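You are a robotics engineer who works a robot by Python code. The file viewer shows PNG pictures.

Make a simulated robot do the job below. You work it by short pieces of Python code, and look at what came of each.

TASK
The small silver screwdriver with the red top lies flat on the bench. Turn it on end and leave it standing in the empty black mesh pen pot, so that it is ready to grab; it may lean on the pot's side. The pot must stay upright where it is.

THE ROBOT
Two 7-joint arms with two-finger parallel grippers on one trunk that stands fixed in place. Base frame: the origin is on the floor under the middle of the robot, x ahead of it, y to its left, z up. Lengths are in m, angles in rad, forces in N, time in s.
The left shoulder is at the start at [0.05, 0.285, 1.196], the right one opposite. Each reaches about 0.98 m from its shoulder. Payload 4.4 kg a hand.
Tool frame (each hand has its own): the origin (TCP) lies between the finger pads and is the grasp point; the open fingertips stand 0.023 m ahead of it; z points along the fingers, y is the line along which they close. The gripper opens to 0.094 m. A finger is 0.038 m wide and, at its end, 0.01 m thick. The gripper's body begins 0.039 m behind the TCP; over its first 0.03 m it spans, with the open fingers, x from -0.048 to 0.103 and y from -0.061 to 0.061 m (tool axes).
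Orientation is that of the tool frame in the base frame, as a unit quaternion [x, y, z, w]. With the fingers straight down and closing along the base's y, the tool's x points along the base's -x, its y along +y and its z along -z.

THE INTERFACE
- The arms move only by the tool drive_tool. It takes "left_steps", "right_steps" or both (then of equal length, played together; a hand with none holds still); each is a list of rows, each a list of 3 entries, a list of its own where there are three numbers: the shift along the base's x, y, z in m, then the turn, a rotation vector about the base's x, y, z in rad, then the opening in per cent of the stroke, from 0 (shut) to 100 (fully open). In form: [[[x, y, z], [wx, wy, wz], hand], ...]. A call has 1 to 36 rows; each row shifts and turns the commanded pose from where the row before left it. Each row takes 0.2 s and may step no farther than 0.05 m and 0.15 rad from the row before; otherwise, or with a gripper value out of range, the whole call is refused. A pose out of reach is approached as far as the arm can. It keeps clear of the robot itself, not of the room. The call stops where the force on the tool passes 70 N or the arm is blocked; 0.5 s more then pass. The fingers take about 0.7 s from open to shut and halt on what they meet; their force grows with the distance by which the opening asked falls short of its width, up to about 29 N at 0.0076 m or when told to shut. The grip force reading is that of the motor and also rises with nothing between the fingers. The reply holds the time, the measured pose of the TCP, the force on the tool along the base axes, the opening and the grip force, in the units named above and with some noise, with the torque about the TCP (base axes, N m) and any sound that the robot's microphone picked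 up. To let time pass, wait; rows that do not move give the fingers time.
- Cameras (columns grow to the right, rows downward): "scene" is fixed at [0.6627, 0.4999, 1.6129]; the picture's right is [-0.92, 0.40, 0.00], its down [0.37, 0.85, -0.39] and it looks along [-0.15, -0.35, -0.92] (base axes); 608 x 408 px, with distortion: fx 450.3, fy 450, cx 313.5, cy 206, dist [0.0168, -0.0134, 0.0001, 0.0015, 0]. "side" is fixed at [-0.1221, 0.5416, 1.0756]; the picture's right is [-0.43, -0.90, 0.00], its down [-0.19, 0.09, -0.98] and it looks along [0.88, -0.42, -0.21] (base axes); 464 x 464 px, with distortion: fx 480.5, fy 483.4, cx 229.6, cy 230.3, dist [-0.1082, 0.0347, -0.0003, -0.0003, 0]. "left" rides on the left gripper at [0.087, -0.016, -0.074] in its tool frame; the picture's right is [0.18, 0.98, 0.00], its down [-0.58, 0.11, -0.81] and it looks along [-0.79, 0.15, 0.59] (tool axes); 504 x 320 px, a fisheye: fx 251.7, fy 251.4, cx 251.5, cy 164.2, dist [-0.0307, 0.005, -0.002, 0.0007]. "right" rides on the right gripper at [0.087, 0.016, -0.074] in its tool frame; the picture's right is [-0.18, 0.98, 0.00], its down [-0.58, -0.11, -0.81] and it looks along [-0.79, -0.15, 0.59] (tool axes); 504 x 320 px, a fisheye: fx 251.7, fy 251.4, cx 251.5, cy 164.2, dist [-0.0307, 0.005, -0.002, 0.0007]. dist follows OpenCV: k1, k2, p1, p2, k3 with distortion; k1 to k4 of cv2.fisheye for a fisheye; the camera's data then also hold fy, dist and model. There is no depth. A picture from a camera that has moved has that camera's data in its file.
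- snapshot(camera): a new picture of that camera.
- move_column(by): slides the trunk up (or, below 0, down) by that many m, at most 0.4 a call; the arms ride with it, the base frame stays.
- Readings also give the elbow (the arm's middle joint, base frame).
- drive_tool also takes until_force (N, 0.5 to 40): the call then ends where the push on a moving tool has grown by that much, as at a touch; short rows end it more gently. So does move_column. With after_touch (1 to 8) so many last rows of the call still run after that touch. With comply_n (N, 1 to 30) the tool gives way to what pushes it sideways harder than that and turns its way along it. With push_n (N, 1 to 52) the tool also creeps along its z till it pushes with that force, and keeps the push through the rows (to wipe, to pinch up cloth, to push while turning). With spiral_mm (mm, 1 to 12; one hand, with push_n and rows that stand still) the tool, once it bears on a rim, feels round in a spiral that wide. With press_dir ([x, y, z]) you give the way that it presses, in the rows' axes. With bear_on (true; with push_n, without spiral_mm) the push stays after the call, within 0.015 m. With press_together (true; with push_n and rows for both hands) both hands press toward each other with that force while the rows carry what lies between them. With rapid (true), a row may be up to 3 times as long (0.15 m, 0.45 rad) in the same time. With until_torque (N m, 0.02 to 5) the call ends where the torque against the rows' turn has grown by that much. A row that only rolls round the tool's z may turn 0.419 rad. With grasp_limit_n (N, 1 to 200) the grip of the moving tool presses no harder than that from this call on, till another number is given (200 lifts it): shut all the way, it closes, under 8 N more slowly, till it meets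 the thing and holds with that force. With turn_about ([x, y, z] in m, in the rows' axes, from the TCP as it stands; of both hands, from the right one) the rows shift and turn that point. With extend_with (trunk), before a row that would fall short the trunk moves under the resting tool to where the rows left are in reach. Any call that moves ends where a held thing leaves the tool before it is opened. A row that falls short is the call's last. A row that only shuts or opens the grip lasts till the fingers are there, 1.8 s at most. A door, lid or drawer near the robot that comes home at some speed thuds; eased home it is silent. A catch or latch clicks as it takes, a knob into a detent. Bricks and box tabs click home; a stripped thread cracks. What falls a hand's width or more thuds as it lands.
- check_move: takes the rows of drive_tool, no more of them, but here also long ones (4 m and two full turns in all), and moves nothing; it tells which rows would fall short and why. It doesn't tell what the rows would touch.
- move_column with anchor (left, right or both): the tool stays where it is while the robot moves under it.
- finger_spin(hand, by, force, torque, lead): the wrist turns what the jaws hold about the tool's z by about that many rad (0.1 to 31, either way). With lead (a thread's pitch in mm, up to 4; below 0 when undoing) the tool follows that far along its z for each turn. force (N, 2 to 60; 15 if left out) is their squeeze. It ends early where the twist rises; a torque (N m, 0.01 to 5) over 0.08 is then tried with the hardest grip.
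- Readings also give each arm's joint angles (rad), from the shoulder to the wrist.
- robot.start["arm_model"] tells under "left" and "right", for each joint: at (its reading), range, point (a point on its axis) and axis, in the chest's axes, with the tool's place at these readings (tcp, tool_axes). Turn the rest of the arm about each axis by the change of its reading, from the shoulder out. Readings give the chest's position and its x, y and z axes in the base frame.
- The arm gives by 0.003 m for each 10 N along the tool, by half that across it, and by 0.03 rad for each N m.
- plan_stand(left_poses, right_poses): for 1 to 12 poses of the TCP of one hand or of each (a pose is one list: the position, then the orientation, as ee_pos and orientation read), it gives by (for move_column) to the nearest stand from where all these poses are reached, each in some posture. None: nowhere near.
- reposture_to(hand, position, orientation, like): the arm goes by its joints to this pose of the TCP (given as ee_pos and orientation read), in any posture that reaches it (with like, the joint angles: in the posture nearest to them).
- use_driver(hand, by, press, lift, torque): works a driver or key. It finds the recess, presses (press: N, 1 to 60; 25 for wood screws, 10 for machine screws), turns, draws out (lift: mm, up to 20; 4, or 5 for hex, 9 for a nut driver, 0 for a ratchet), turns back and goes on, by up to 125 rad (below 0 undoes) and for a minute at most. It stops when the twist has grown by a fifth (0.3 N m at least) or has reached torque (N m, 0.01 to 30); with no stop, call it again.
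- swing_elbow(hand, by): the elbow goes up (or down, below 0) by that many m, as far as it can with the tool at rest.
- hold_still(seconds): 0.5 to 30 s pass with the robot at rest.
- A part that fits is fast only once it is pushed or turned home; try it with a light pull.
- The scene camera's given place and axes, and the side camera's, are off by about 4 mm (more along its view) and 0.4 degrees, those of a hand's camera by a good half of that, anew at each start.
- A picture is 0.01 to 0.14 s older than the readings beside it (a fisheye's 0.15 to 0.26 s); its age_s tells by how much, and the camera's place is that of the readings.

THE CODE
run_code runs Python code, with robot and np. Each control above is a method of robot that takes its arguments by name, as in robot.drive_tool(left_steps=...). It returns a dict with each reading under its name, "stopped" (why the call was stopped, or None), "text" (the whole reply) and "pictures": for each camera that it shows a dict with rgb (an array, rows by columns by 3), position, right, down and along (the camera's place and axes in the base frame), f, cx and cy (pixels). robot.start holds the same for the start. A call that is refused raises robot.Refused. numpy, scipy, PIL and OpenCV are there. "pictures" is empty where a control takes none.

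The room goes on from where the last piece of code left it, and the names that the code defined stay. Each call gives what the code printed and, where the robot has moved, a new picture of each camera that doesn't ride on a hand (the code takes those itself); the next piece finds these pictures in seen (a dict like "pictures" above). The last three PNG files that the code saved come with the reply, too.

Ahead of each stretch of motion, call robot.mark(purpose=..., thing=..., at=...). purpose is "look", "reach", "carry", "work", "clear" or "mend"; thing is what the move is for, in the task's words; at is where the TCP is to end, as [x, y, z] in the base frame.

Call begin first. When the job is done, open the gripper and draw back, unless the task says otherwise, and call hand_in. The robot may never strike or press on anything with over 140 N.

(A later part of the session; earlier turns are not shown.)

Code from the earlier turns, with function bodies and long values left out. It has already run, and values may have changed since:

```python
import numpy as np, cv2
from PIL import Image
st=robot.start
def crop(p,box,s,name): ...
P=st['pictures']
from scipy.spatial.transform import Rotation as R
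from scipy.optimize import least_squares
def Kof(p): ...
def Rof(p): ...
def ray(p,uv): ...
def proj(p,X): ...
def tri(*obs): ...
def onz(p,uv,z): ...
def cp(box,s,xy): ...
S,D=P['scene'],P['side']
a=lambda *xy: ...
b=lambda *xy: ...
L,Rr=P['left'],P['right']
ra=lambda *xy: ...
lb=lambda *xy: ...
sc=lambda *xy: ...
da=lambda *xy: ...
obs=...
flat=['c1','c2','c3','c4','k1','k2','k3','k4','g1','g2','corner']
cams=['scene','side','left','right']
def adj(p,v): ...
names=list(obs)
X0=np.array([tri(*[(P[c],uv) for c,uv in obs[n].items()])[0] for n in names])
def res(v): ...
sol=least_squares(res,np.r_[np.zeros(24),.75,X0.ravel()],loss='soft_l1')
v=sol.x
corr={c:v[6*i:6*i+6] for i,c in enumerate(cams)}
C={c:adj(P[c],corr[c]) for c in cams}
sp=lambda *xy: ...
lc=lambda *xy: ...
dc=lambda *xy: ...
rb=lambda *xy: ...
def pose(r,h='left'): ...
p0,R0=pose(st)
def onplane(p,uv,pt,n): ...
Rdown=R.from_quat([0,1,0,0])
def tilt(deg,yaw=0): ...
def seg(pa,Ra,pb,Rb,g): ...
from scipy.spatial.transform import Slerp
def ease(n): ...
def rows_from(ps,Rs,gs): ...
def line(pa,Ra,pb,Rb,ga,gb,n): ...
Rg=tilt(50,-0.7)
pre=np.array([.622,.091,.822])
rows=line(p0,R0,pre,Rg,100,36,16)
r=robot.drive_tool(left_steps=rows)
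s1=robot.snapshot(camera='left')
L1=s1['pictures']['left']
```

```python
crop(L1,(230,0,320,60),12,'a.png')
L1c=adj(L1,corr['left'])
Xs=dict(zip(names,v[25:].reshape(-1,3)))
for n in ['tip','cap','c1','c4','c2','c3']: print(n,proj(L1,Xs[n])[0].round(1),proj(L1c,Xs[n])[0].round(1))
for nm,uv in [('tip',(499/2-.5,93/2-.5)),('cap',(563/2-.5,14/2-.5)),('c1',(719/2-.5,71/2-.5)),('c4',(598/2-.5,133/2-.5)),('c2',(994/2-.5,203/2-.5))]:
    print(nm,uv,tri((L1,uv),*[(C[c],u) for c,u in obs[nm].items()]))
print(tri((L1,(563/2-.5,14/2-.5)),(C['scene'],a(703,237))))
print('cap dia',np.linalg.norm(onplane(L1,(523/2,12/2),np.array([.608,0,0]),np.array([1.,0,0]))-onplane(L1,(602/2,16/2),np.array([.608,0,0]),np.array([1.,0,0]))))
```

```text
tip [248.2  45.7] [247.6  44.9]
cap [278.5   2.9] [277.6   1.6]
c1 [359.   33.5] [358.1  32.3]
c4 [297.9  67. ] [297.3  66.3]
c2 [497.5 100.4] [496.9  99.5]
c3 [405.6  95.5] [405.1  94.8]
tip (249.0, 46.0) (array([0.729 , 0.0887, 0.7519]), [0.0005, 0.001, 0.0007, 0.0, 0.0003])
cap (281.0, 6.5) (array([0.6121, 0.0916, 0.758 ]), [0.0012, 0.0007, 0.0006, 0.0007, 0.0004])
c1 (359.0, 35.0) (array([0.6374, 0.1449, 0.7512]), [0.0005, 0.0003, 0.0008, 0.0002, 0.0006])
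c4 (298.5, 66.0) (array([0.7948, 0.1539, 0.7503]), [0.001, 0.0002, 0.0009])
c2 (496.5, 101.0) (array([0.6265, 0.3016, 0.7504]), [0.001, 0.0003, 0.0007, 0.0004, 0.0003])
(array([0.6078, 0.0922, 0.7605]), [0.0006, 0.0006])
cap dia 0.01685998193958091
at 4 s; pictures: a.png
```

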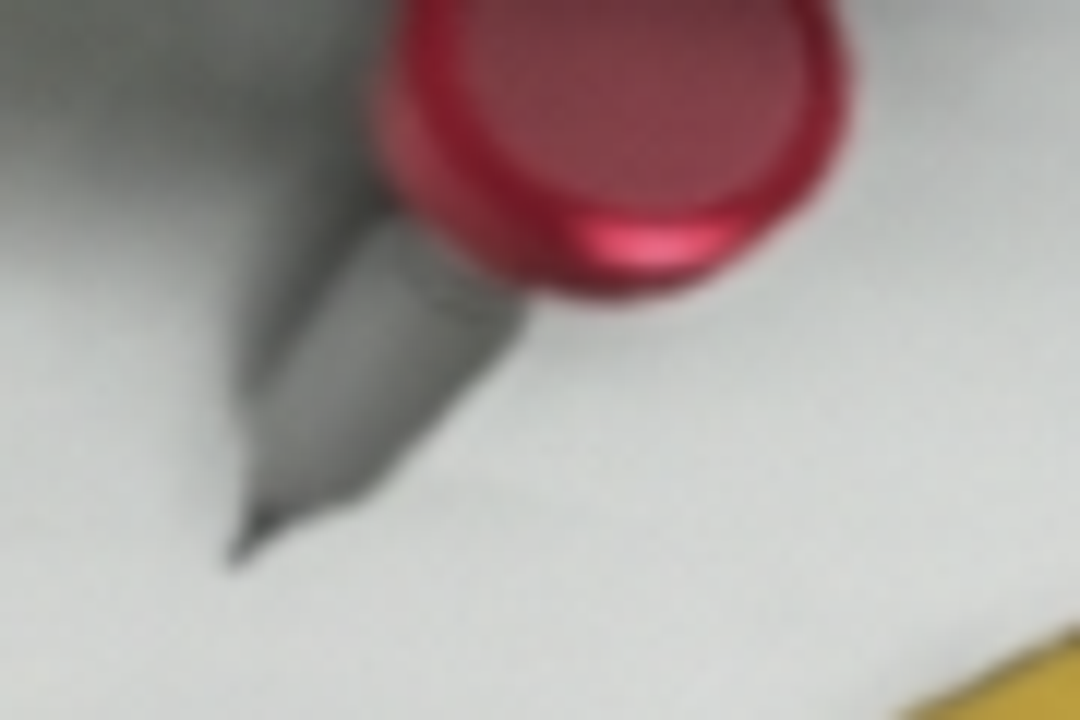

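```python
pc,Rc=pose(s1) if 'left_ee_pos' in s1 else pose(r)
print(pc)
Rg2=tilt(50,-1.3);gr=np.array([.6436,.0907,.7808])
rows=line(pc,Rc,gr,Rg2,36,28,6)
robot.mark(purpose='reach',thing='small silver screwdriver with the red top',at=gr.tolist())
r=robot.drive_tool(left_steps=rows);print(r['text'])
s2=robot.snapshot(camera='left');L2=s2['pictures']['left'];crop(L2,(170,20,350,200),6,'a.png')
pc,Rc=pose(r);print('corner',pc+Rc.apply([.019,0,.023]))
```

```text
[0.6209 0.0898 0.823 ]
rows 6 max step 0.011981600477398713 0.004177065752455918
clock: 5.7
left_ee_pos: [0.6447, 0.0901, 0.7807]
left_orientation: [0.011, 0.908, -0.007, 0.42]
left_force: [-0.6, 0.6, 0.2]
left_torque: [0.01, -0.01, 0.0]
left_grip_width: 0.0267
left_finger_force: 0.1
left_joint angles: [0.646, 0.384, -1.103, 1.618, -0.024, -1.161, 1.136]
left_elbow: [0.2976, 0.4268, 0.8845]
right_ee_pos: [0.5434, -0.0241, 1.0441]
right_orientation: [0.0, 1.0, 0.0, 0.0]
right_force: [-0.1, -0.3, 0.4]
right_torque: [-0.02, 0.0, -0.03]
right_grip_width: 0.0938
right_finger_force: 0.1
right_joint angles: [1.333, 0.318, -1.262, 1.744, -1.759, 1.834, -1.777]
right_elbow: [0.4447, -0.3986, 1.1046]
left joints allow a turn about the tool's z of: [5.236, -1.745]
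trunk travel left (down, up): [-0.275, 0.288]
chest position: [0.0004, 0.0002, 1.1946]
chest axes: [[1.0, 0.0, 0.0], [0.0, 1.0, 0.0], [0.0, 0.0, 1.0]]
corner [0.64992177 0.08986317 0.75132864]
at 6 s; pictures: scene, side, a.png
```

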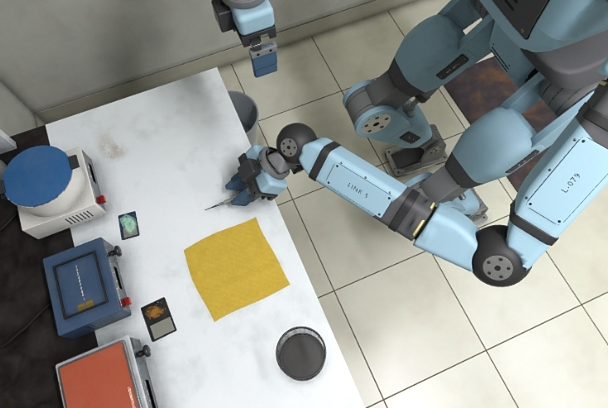

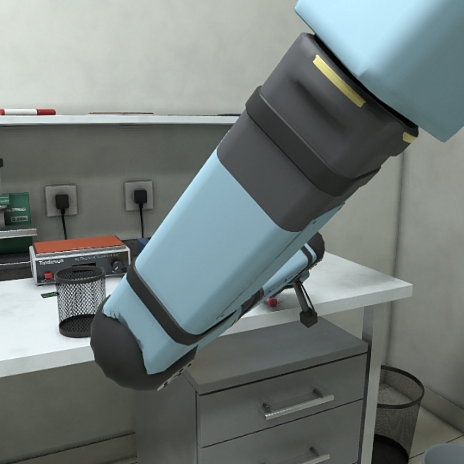

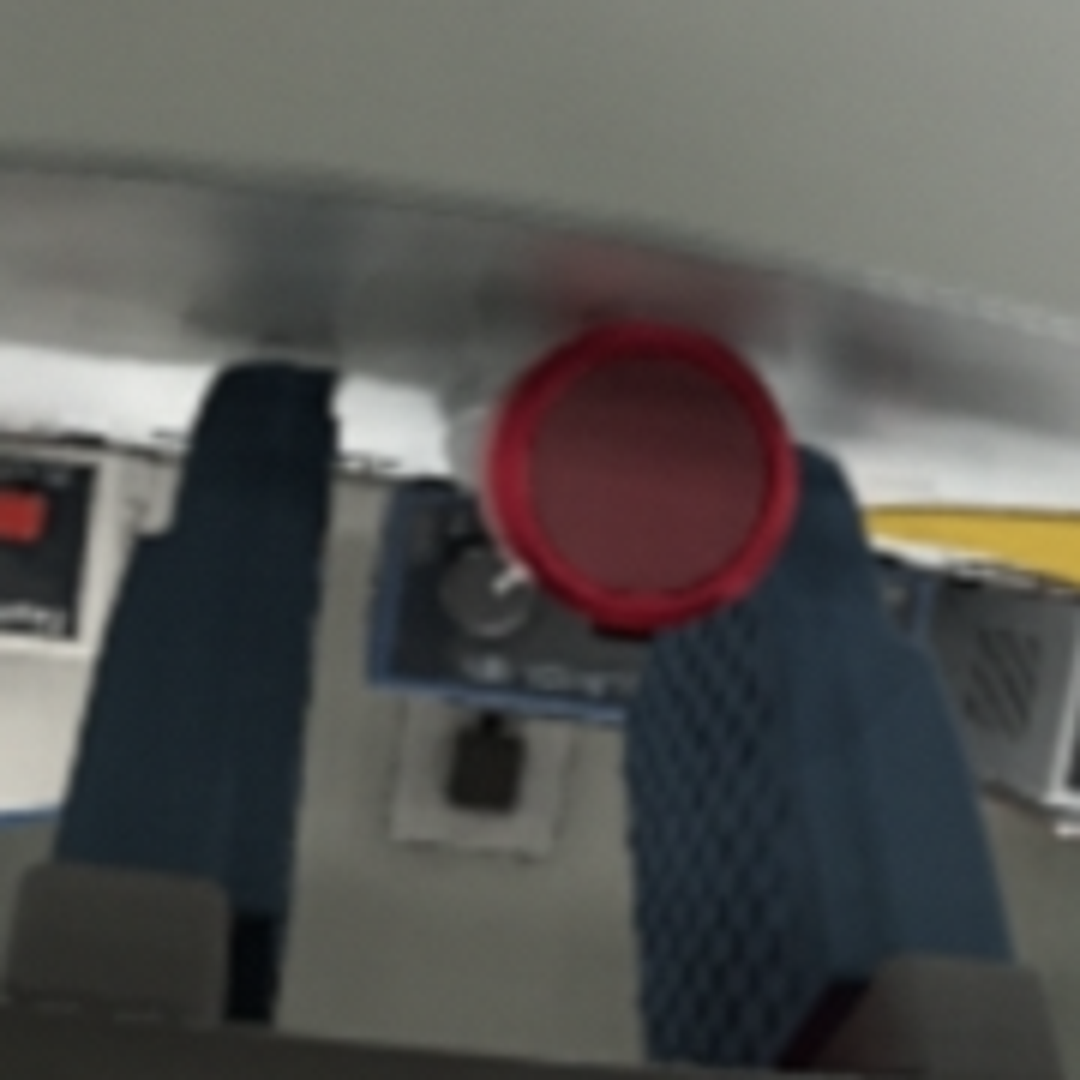

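```python
l2=lambda *xy:cp((170,20),6,xy)
ex=np.array([1.,0,0])
for nm,xy,x in [('cap c',(645,476),.6085),('cap bottom',(665,320),.6095),('cap top',(620,634),.6095),('cap l',(490,460),.6095),('cap r',(801,490),.6095),('corner',(336,371),.650),('edge',(330,180),.588)]:
    print(nm,onplane(L2,l2(*xy),ex*x,ex).round(4))
crop(seen['scene'],(190,150,290,230),10,'a.png')
```

```text
cap c [0.6085 0.093  0.7588]
cap bottom [0.6095 0.0931 0.7503]
cap top [0.6095 0.0932 0.7672]
cap l [0.6095 0.0851 0.7592]
cap r [0.6095 0.1017 0.758 ]
corner [0.65   0.0758 0.752 ]
edge [0.588  0.0757 0.7503]
at 6 s; pictures: a.png
```

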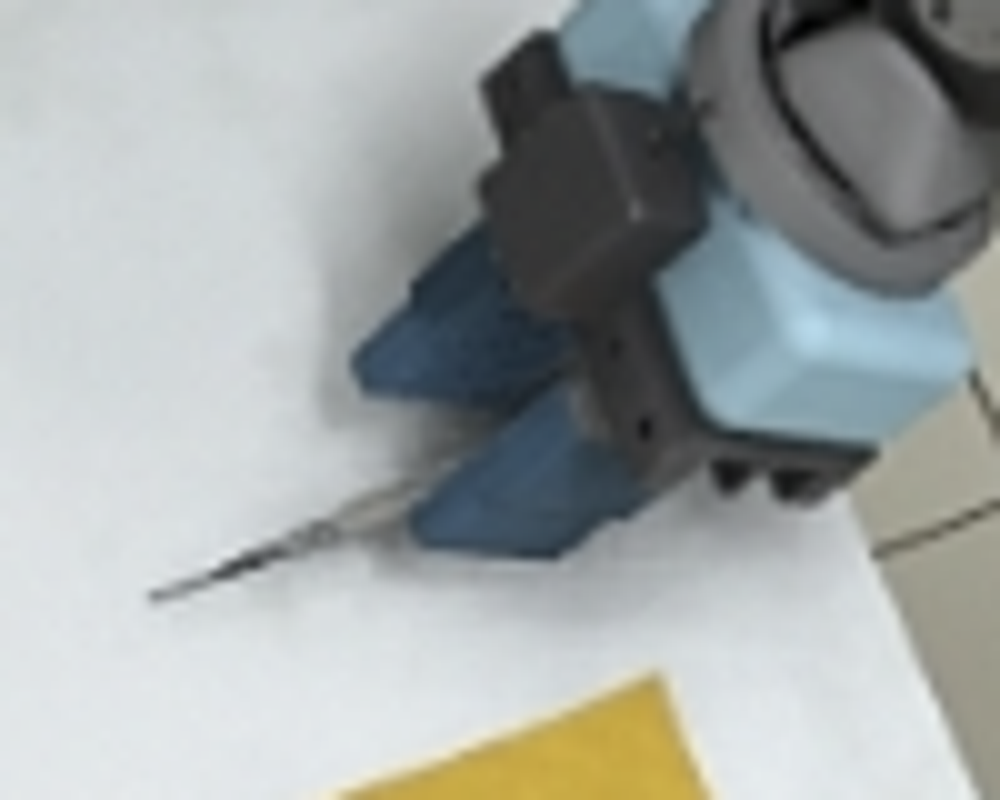

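```python
robot.mark(purpose='reach',thing='small silver screwdriver with the red top',at=[.6447,.092,.7798])
r=robot.drive_tool(left_steps=[[[0,.002,-.0008],[0,0,0],18],[[0,0,0],[0,0,0],0]],grasp_limit_n=18);print(r['text'])
s3=robot.snapshot(camera='left');L3=s3['pictures']['left'];crop(L3,(170,20,350,200),6,'a.png')
pg,Rgr=pose(r);print('corner',pg+Rgr.apply([.019,0,.023]))
```

```text
clock: 7.0
left_ee_pos: [0.6437, 0.0939, 0.7793]
left_orientation: [0.011, 0.907, -0.007, 0.42]
left_force: [-0.1, -0.3, -0.3]
left_torque: [0.01, 0.04, 0.03]
left_grip_width: 0.0072
left_finger_force: 23.9
left_joint angles: [0.644, 0.389, -1.101, 1.62, -0.024, -1.155, 1.134]
left_elbow: [0.2975, 0.4256, 0.8837]
right_ee_pos: [0.5434, -0.0241, 1.0441]
right_orientation: [0.0, 1.0, 0.0, 0.0]
right_force: [-0.2, -0.8, 0.5]
right_torque: [0.01, 0.0, 0.02]
right_grip_width: 0.0938
right_finger_force: 0.2
right_joint angles: [1.333, 0.319, -1.262, 1.744, -1.759, 1.834, -1.777]
right_elbow: [0.4447, -0.3986, 1.1046]
left joints allow a turn about the tool's z of: [5.236, -1.745]
trunk travel left (down, up): [-0.275, 0.288]
chest position: [0.0004, 0.0002, 1.1946]
chest axes: [[1.0, 0.0, 0.0], [0.0, 1.0, 0.0], [0.0, 0.0, 1.0]]
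corner [0.64894643 0.09366265 0.74993304]
at 7 s; pictures: scene, side, a.png
```

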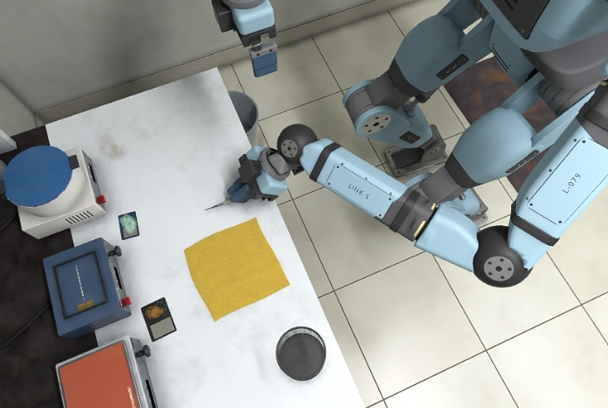

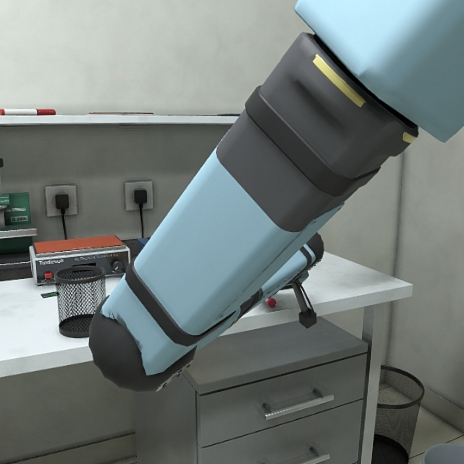

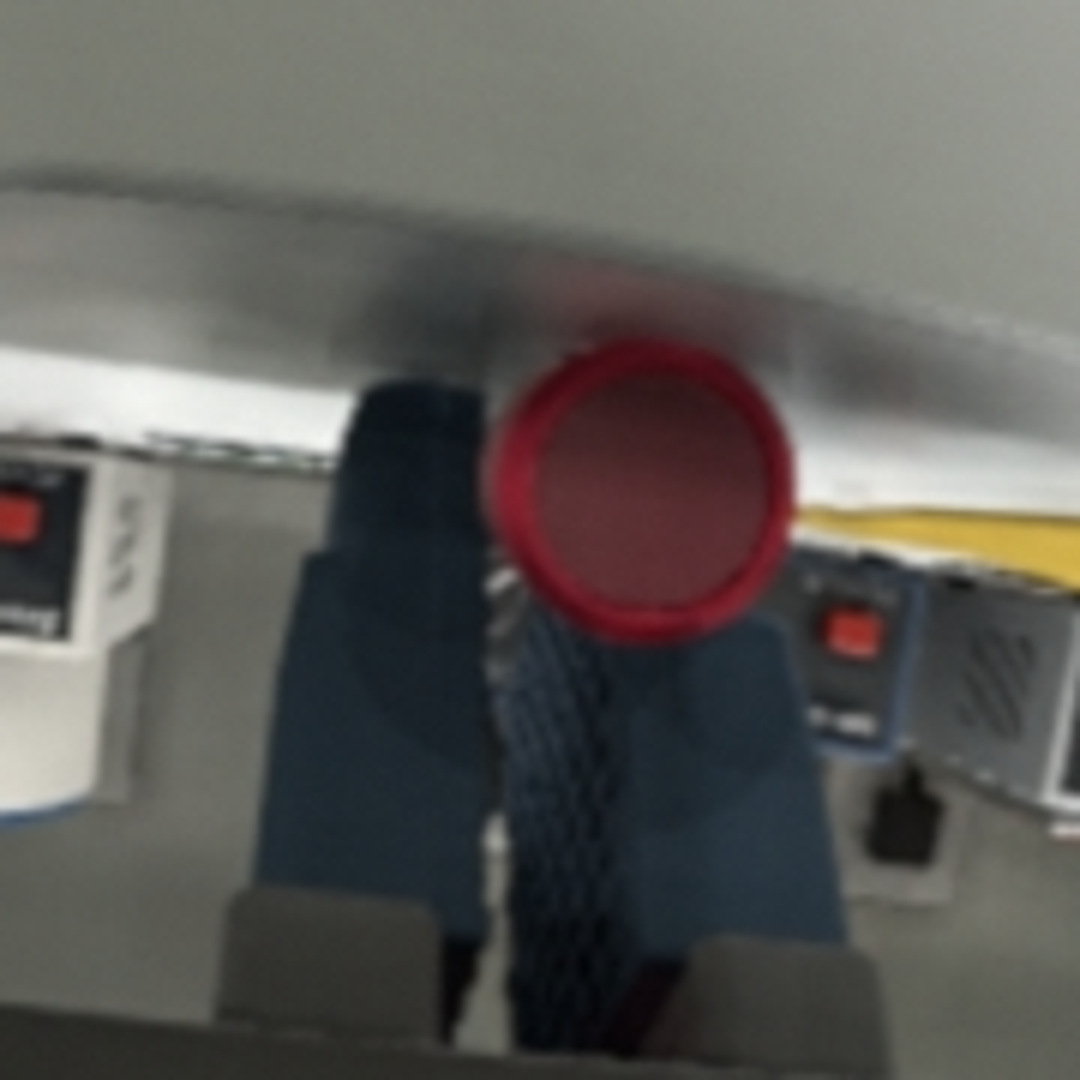

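```python
tipT=Rgr.inv().apply(np.array([.729,.0915,.7517])-pg); capT=Rgr.inv().apply(np.array([.6072,.0945,.7583])-pg)
print(tipT,capT)
pot=np.array([.657,.4332]);
Rp=tilt(-20,0)
ax=Rp.apply(capT-tipT);print('lean',np.degrees(np.arctan2(ax[0],ax[2])),np.degrees(np.arctan2(ax[1],ax[2])))
fin=np.array([pot[0]+.003,pot[1],.753])-Rp.apply(tipT);print('final',fin,'A',fin+Rp.apply([.019,0,.023])-[*pot,.847],'B',fin+Rp.apply([-.019,0,.023])-[*pot,.847],'body',fin+Rp.apply([-.048,0,-.039])-[*pot,.847])
ov=fin+[.003,0,.115]
def bez(Ps,t):
    Ps=[np.array(p) for p in Ps]
    while len(Ps)>1: Ps=[x+(y-x)*t for x,y in zip(Ps[:-1],Ps[1:])]
    return Ps[0]
n=20;e=ease(n);sl=Slerp([0,1],R.concatenate([Rgr,Rp]))
ps=[bez([pg,pg+[0,0,.12],ov+[0,-.14,.025],ov],t) for t in e]
u=np.clip((e-.05)/.92,0,1);Rs=[sl(t) for t in u]
rows=rows_from(ps,Rs,[0]*(n+1))
for p_,R_ in zip(ps,Rs): print(p_.round(3),(p_+R_.apply(tipT)).round(3))
print(robot.check_move(left_steps=rows+[seg(ov,Rp,fin,Rp,0)])['text'])
```

```text
[-3.41472063e-02 -9.83053765e-05  8.29311078e-02] [ 0.03962757 -0.00027121 -0.01425455]
lean -17.202559230399945 -0.08499309810731052
final [0.65627623 0.43329831 0.84260878] A [-2.64443915e-02  9.83053765e-05 -1.95057651e-02] B [ 9.26392812e-03  9.83053765e-05 -3.25025306e-02] body [5.77202630e-02 9.83053765e-05 1.58398277e-02]
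rows 20 max step 0.035672862809120146 0.10343729906260024
[0.644 0.094 0.779] [0.729 0.092 0.752]
[0.644 0.094 0.782] [0.729 0.092 0.754]
[0.644 0.094 0.788] [0.729 0.092 0.76 ]
[0.644 0.096 0.799] [0.729 0.093 0.77 ]
[0.644 0.099 0.813] [0.728 0.097 0.78 ]
[0.645 0.106 0.829] [0.726 0.104 0.791]
[0.645 0.117 0.848] [0.723 0.115 0.804]
[0.647 0.133 0.868] [0.72  0.131 0.817]
[0.648 0.155 0.888] [0.716 0.153 0.83 ]
[0.65  0.181 0.906] [0.712 0.179 0.842]
[0.651 0.211 0.923] [0.707 0.21  0.852]
[0.653 0.244 0.937] [0.701 0.243 0.861]
[0.655 0.278 0.948] [0.695 0.277 0.867]
[0.656 0.311 0.955] [0.688 0.31  0.871]
[0.658 0.341 0.96 ] [0.682 0.341 0.874]
[0.658 0.369 0.962] [0.676 0.368 0.874]
[0.659 0.392 0.962] [0.67  0.392 0.873]
[0.659 0.41  0.961] [0.666 0.41  0.871]
[0.659 0.423 0.959] [0.663 0.423 0.87 ]
[0.659 0.431 0.958] [0.663 0.431 0.868]
[0.659 0.433 0.958] [0.663 0.433 0.868]
every row is in reach
at 7 s; pictures: scene, side
```

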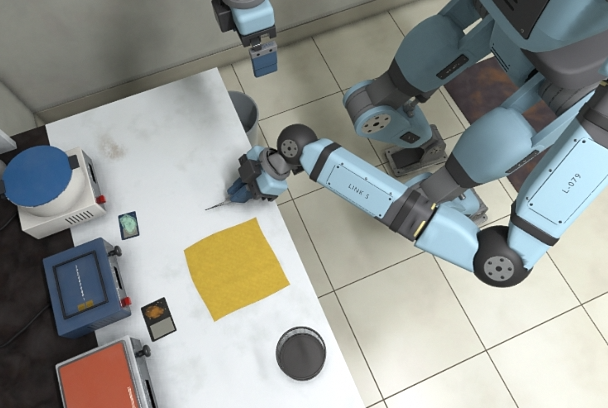

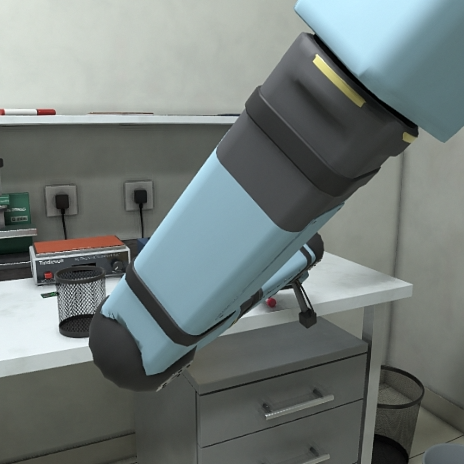

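```python
robot.mark(purpose='carry',thing='small silver screwdriver with the red top',at=ov.tolist())
r=robot.drive_tool(left_steps=rows);print(r['text'])
s4=robot.snapshot(camera='left');L4=s4['pictures']['left'];crop(L4,(0,0,504,320),2,'a.png')
D4=robot.snapshot(camera='side')['pictures']['side'];crop(D4,(15,170,165,350),6,'b.png')
pc,Rc=pose(r);tip=pc+Rc.apply(tipT);cap=pc+Rc.apply(capT);print(tip,cap)
print(proj(adj(D4,corr['side']),[tip,cap]),proj(L4,[tip,cap]))
```

```text
clock: 11.5
left_ee_pos: [0.6591, 0.4335, 0.9578]
left_orientation: [0.001, 0.985, -0.002, -0.173]
left_force: [0.6, 0.1, 0.0]
left_torque: [0.02, -0.01, -0.02]
left_grip_width: 0.0069
left_finger_force: 24.7
left_joint angles: [1.302, 0.817, -1.333, 1.257, 1.532, -1.869, 0.436]
left_elbow: [0.3424, 0.578, 1.122]
right_ee_pos: [0.5433, -0.0241, 1.0442]
right_orientation: [0.0, 1.0, 0.0, 0.0]
right_force: [-0.7, 1.5, 0.0]
right_torque: [0.02, 0.02, 0.01]
right_grip_width: 0.0938
right_finger_force: 0.0
right_joint angles: [1.332, 0.319, -1.264, 1.744, -1.761, 1.833, -1.777]
right_elbow: [0.4434, -0.4005, 1.1087]
left joints allow a turn about the tool's z of: [3.316, -2.443]
trunk travel left (down, up): [-0.275, 0.288]
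chest position: [0.0008, 0.0002, 1.195]
chest axes: [[1.0, 0.0, 0.0001], [0.0, 1.0, 0.0], [-0.0001, 0.0, 1.0]]
[0.66294376 0.4330128  0.86819756] [0.62670119 0.43338549 0.98470565]
[[ 78.29243401 258.51239545]
 [ 77.13569757 190.04250364]] [[244.48066574  93.03497818]
 [276.94078978  98.19163531]]
at 11 s; pictures: scene, side, a.png, b.png
```

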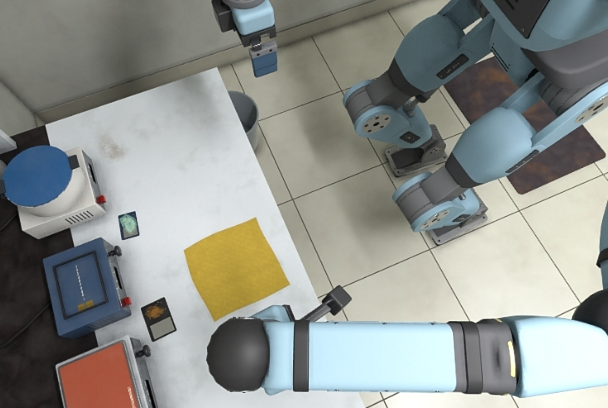

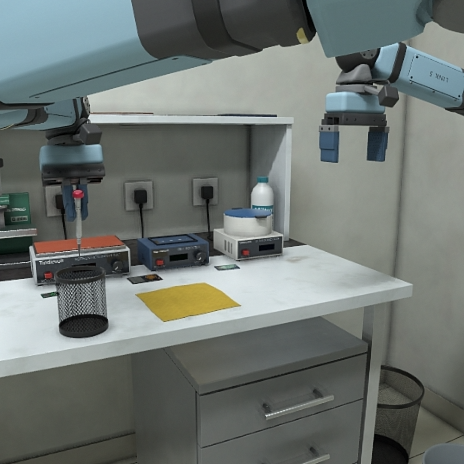

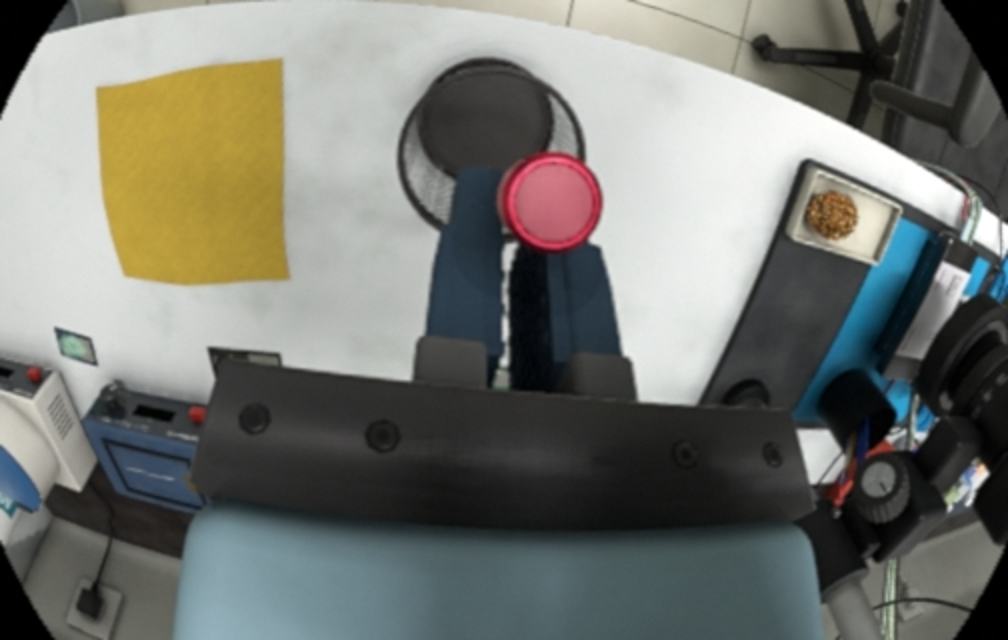

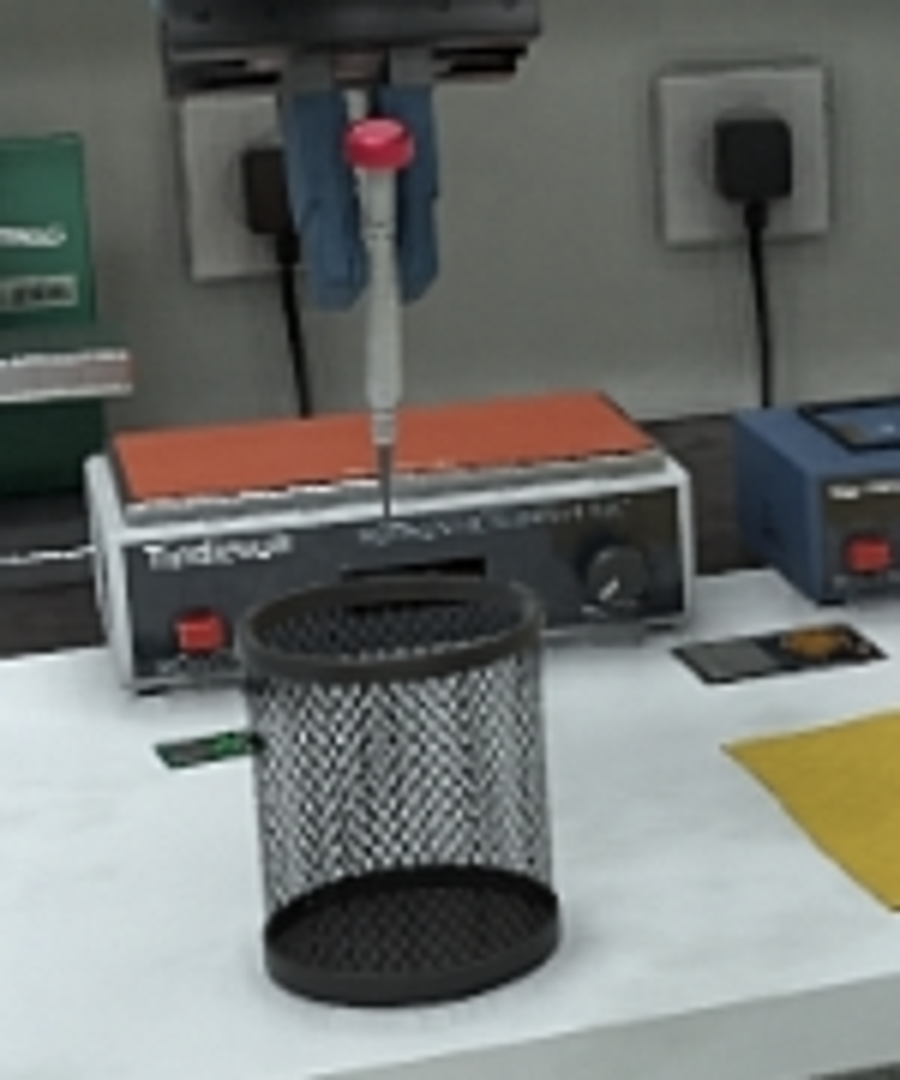

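```python
th=np.linspace(0,2*np.pi,60)
def circ(c,rad,z): return np.c_[c[0]+rad*np.cos(th),c[1]+rad*np.sin(th),np.full_like(th,z)]
def over(p,box,s,pts,name):
    im=np.array(Image.fromarray(p['rgb']).crop(box).resize(((box[2]-box[0])*s,(box[3]-box[1])*s),Image.BICUBIC))
    for X,col in pts:
        for q in proj(p,X): cv2.circle(im,(int((q[0]+.5-box[0])*s),int((q[1]+.5-box[1])*s)),2,col,-1)
    Image.fromarray(im).save(name)
over(L4,(185,15,315,135),8,[(circ(pot,.041,.847),(255,255,0)),(circ(pot,.038,.847),(0,255,0)),(circ(pot,.040,.753),(0,255,255))],'a.png')
over(adj(D4,corr['side']),(40,180,125,345),6,[(circ(pot,.041,.847),(255,255,0)),(circ(pot,.040,.75),(0,255,255)),(np.array([tip,cap]),(0,255,0))],'b.png')
```

```text
at 11 s; pictures: a.png, b.png
```

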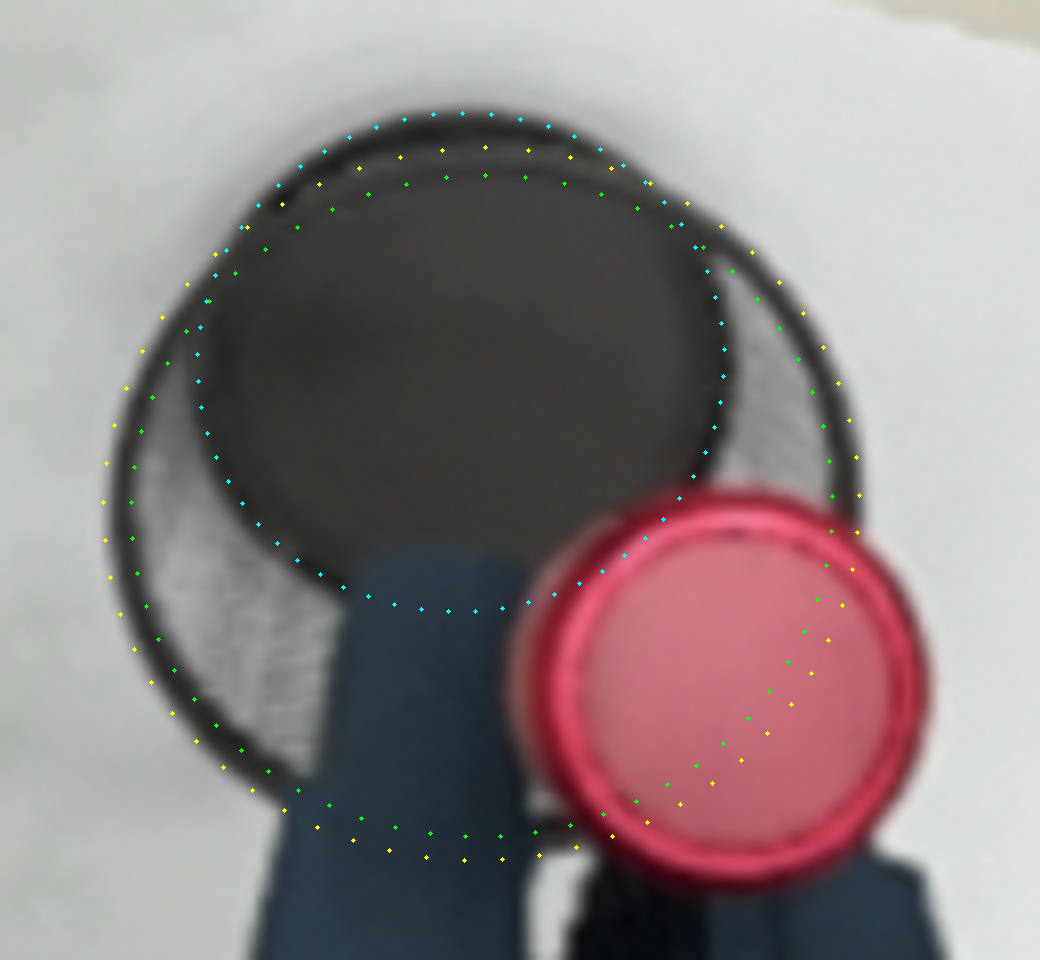

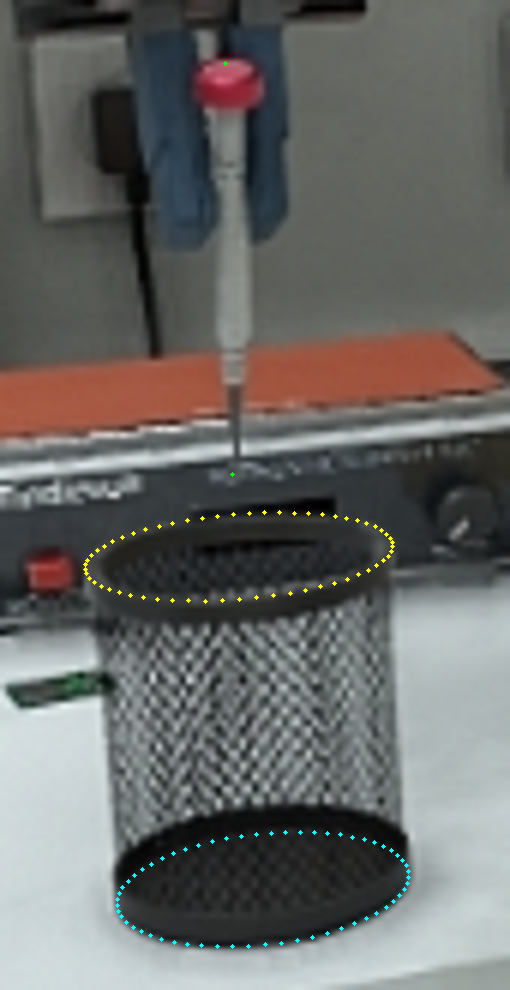

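```python
pc,Rc=pose(r)
mid=np.array([.6565,.4336,.852])
robot.mark(purpose='carry',thing='small silver screwdriver with the red top',at=[.6565,.4336,.842])
r=robot.drive_tool(left_steps=line(pc,Rc,mid,Rc,0,0,8));print(r['stopped'],r['left_ee_pos'],r['left_force'],r['left_grip_width'])
if r['stopped'] is None and np.linalg.norm(r['left_force'])<2.5:
    r=robot.drive_tool(left_steps=[[[0,0,-.002],[0,0,0],0]]*6,until_force=2.0);print(r['text'])
L5=robot.snapshot(camera='left')['pictures']['left'];crop(L5,(130,0,390,220),4,'a.png')
D5=robot.snapshot(camera='side')['pictures']['side'];crop(D5,(25,215,145,350),8,'b.png')
pc,Rc=pose(r);print(pc+Rc.apply(tipT))
```

```text
rows 8 max step 0.020250074496561712 0.0
None [0.6571, 0.4339, 0.8529] [-0.1, -0.2, -0.9] 0.0069
clock: 15.2
left_ee_pos: [0.658, 0.4334, 0.8451]
left_orientation: [0.001, 0.985, -0.002, -0.173]
left_force: [-0.2, 0.7, 0.3]
left_torque: [0.01, 0.02, 0.0]
left_grip_width: 0.0069
left_finger_force: 24.5
left_joint angles: [1.175, 0.77, -1.381, 1.162, 1.477, -1.7, 0.379]
left_elbow: [0.3417, 0.5627, 1.0817]
right_ee_pos: [0.5433, -0.0241, 1.0441]
right_orientation: [0.0, 1.0, 0.0, 0.0]
right_force: [0.7, 0.1, -0.6]
right_torque: [0.01, 0.04, -0.01]
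right_grip_width: 0.0938
right_finger_force: 0.0
right_joint angles: [1.333, 0.319, -1.262, 1.744, -1.759, 1.834, -1.777]
right_elbow: [0.4462, -0.3959, 1.1043]
left joints allow a turn about the tool's z of: [3.316, -2.618]
trunk travel left (down, up): [-0.275, 0.289]
chest position: [0.0007, 0.0001, 1.1947]
chest axes: [[1.0, 0.0, 0.0], [0.0, 1.0, 0.0], [0.0, 0.0, 1.0]]
stopped in row 6 (left hand): the force on the tool changed by as much as was asked; the commanded pose now lies on the row's line, as far along as the tool got
[0.66184376 0.4329128  0.75549756]
at 15 s; pictures: scene, side, a.png, b.png
```

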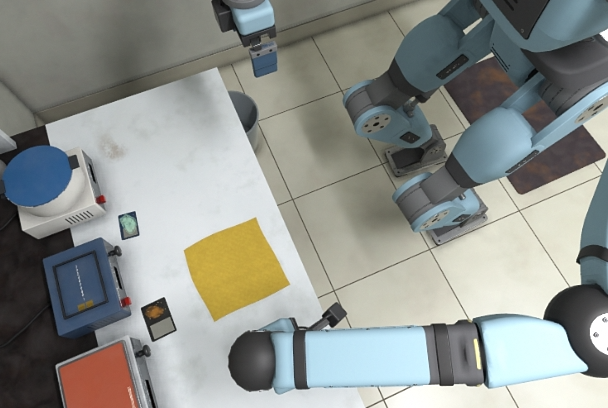

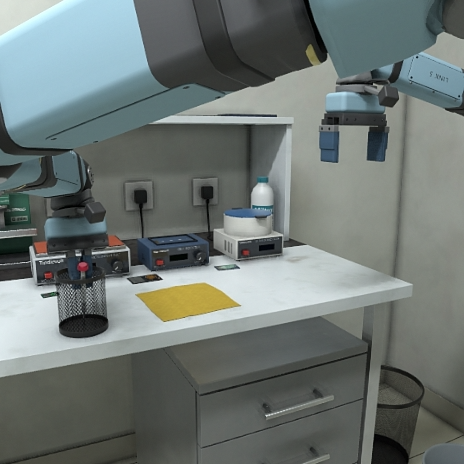

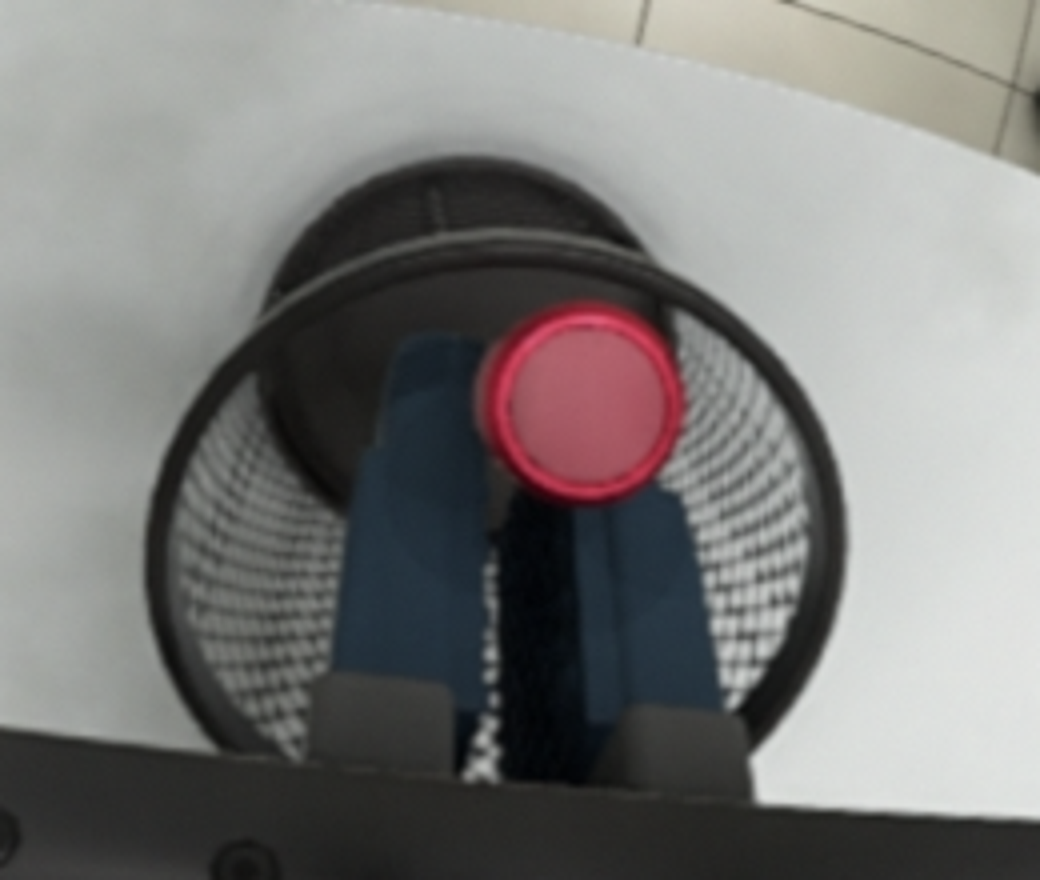

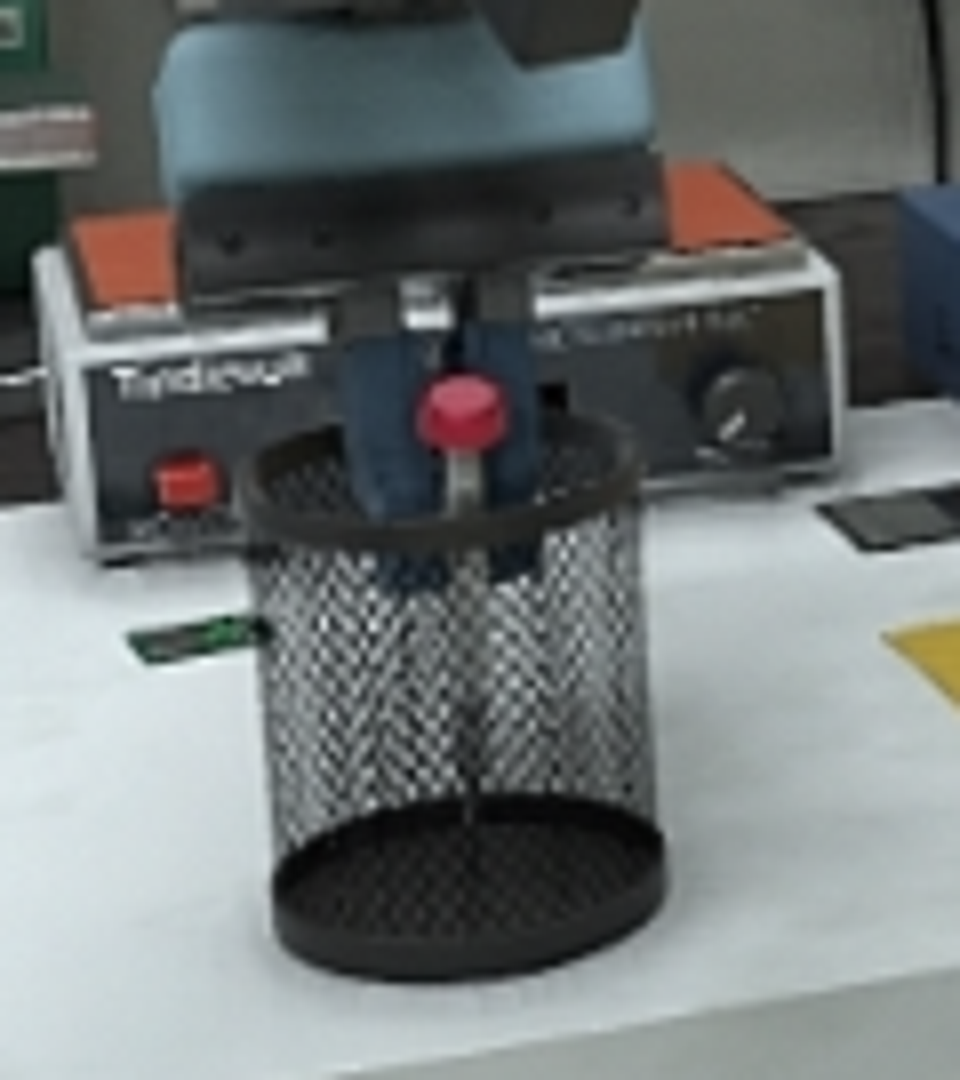

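```python
robot.mark(purpose='clear',thing='small silver screwdriver with the red top',at=[.658,.4334,.845])
r=robot.drive_tool(left_steps=[[[0,0,0],[0,0,0],13],[[0,0,0],[0,0,0],21]]);print(r['text'])
L6=robot.snapshot(camera='left')['pictures']['left'];crop(L6,(130,0,390,220),4,'a.png')
D6=robot.snapshot(camera='side')['pictures']['side'];crop(D6,(25,215,145,350),8,'b.png')
```

```text
clock: 15.9
left_ee_pos: [0.658, 0.4334, 0.8451]
left_orientation: [0.001, 0.985, -0.002, -0.173]
left_force: [0.3, 0.0, 0.2]
left_mean force: [0.08, -0.25, -0.2]
left_torque: [-0.03, 0.0, -0.01]
left_grip_width: 0.0199
left_finger_force: 0.0
left_joint angles: [1.175, 0.77, -1.381, 1.162, 1.477, -1.7, 0.379]
left_elbow: [0.3417, 0.5627, 1.0817]
right_ee_pos: [0.5434, -0.0241, 1.0441]
right_orientation: [0.0, 1.0, 0.0, 0.0]
right_force: [0.4, -0.2, 0.7]
right_mean force: [0.11, 0.21, 0.43]
right_torque: [-0.02, -0.01, 0.02]
right_grip_width: 0.0938
right_finger_force: 0.0
right_joint angles: [1.333, 0.319, -1.262, 1.744, -1.759, 1.834, -1.777]
right_elbow: [0.4462, -0.3959, 1.1043]
left joints allow a turn about the tool's z of: [3.316, -2.618]
trunk travel left (down, up): [-0.275, 0.289]
chest position: [0.0007, 0.0001, 1.1947]
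chest axes: [[1.0, 0.0, 0.0], [0.0, 1.0, 0.0], [0.0, 0.0, 1.0]]
at 16 s; pictures: scene, side, a.png, b.png
```

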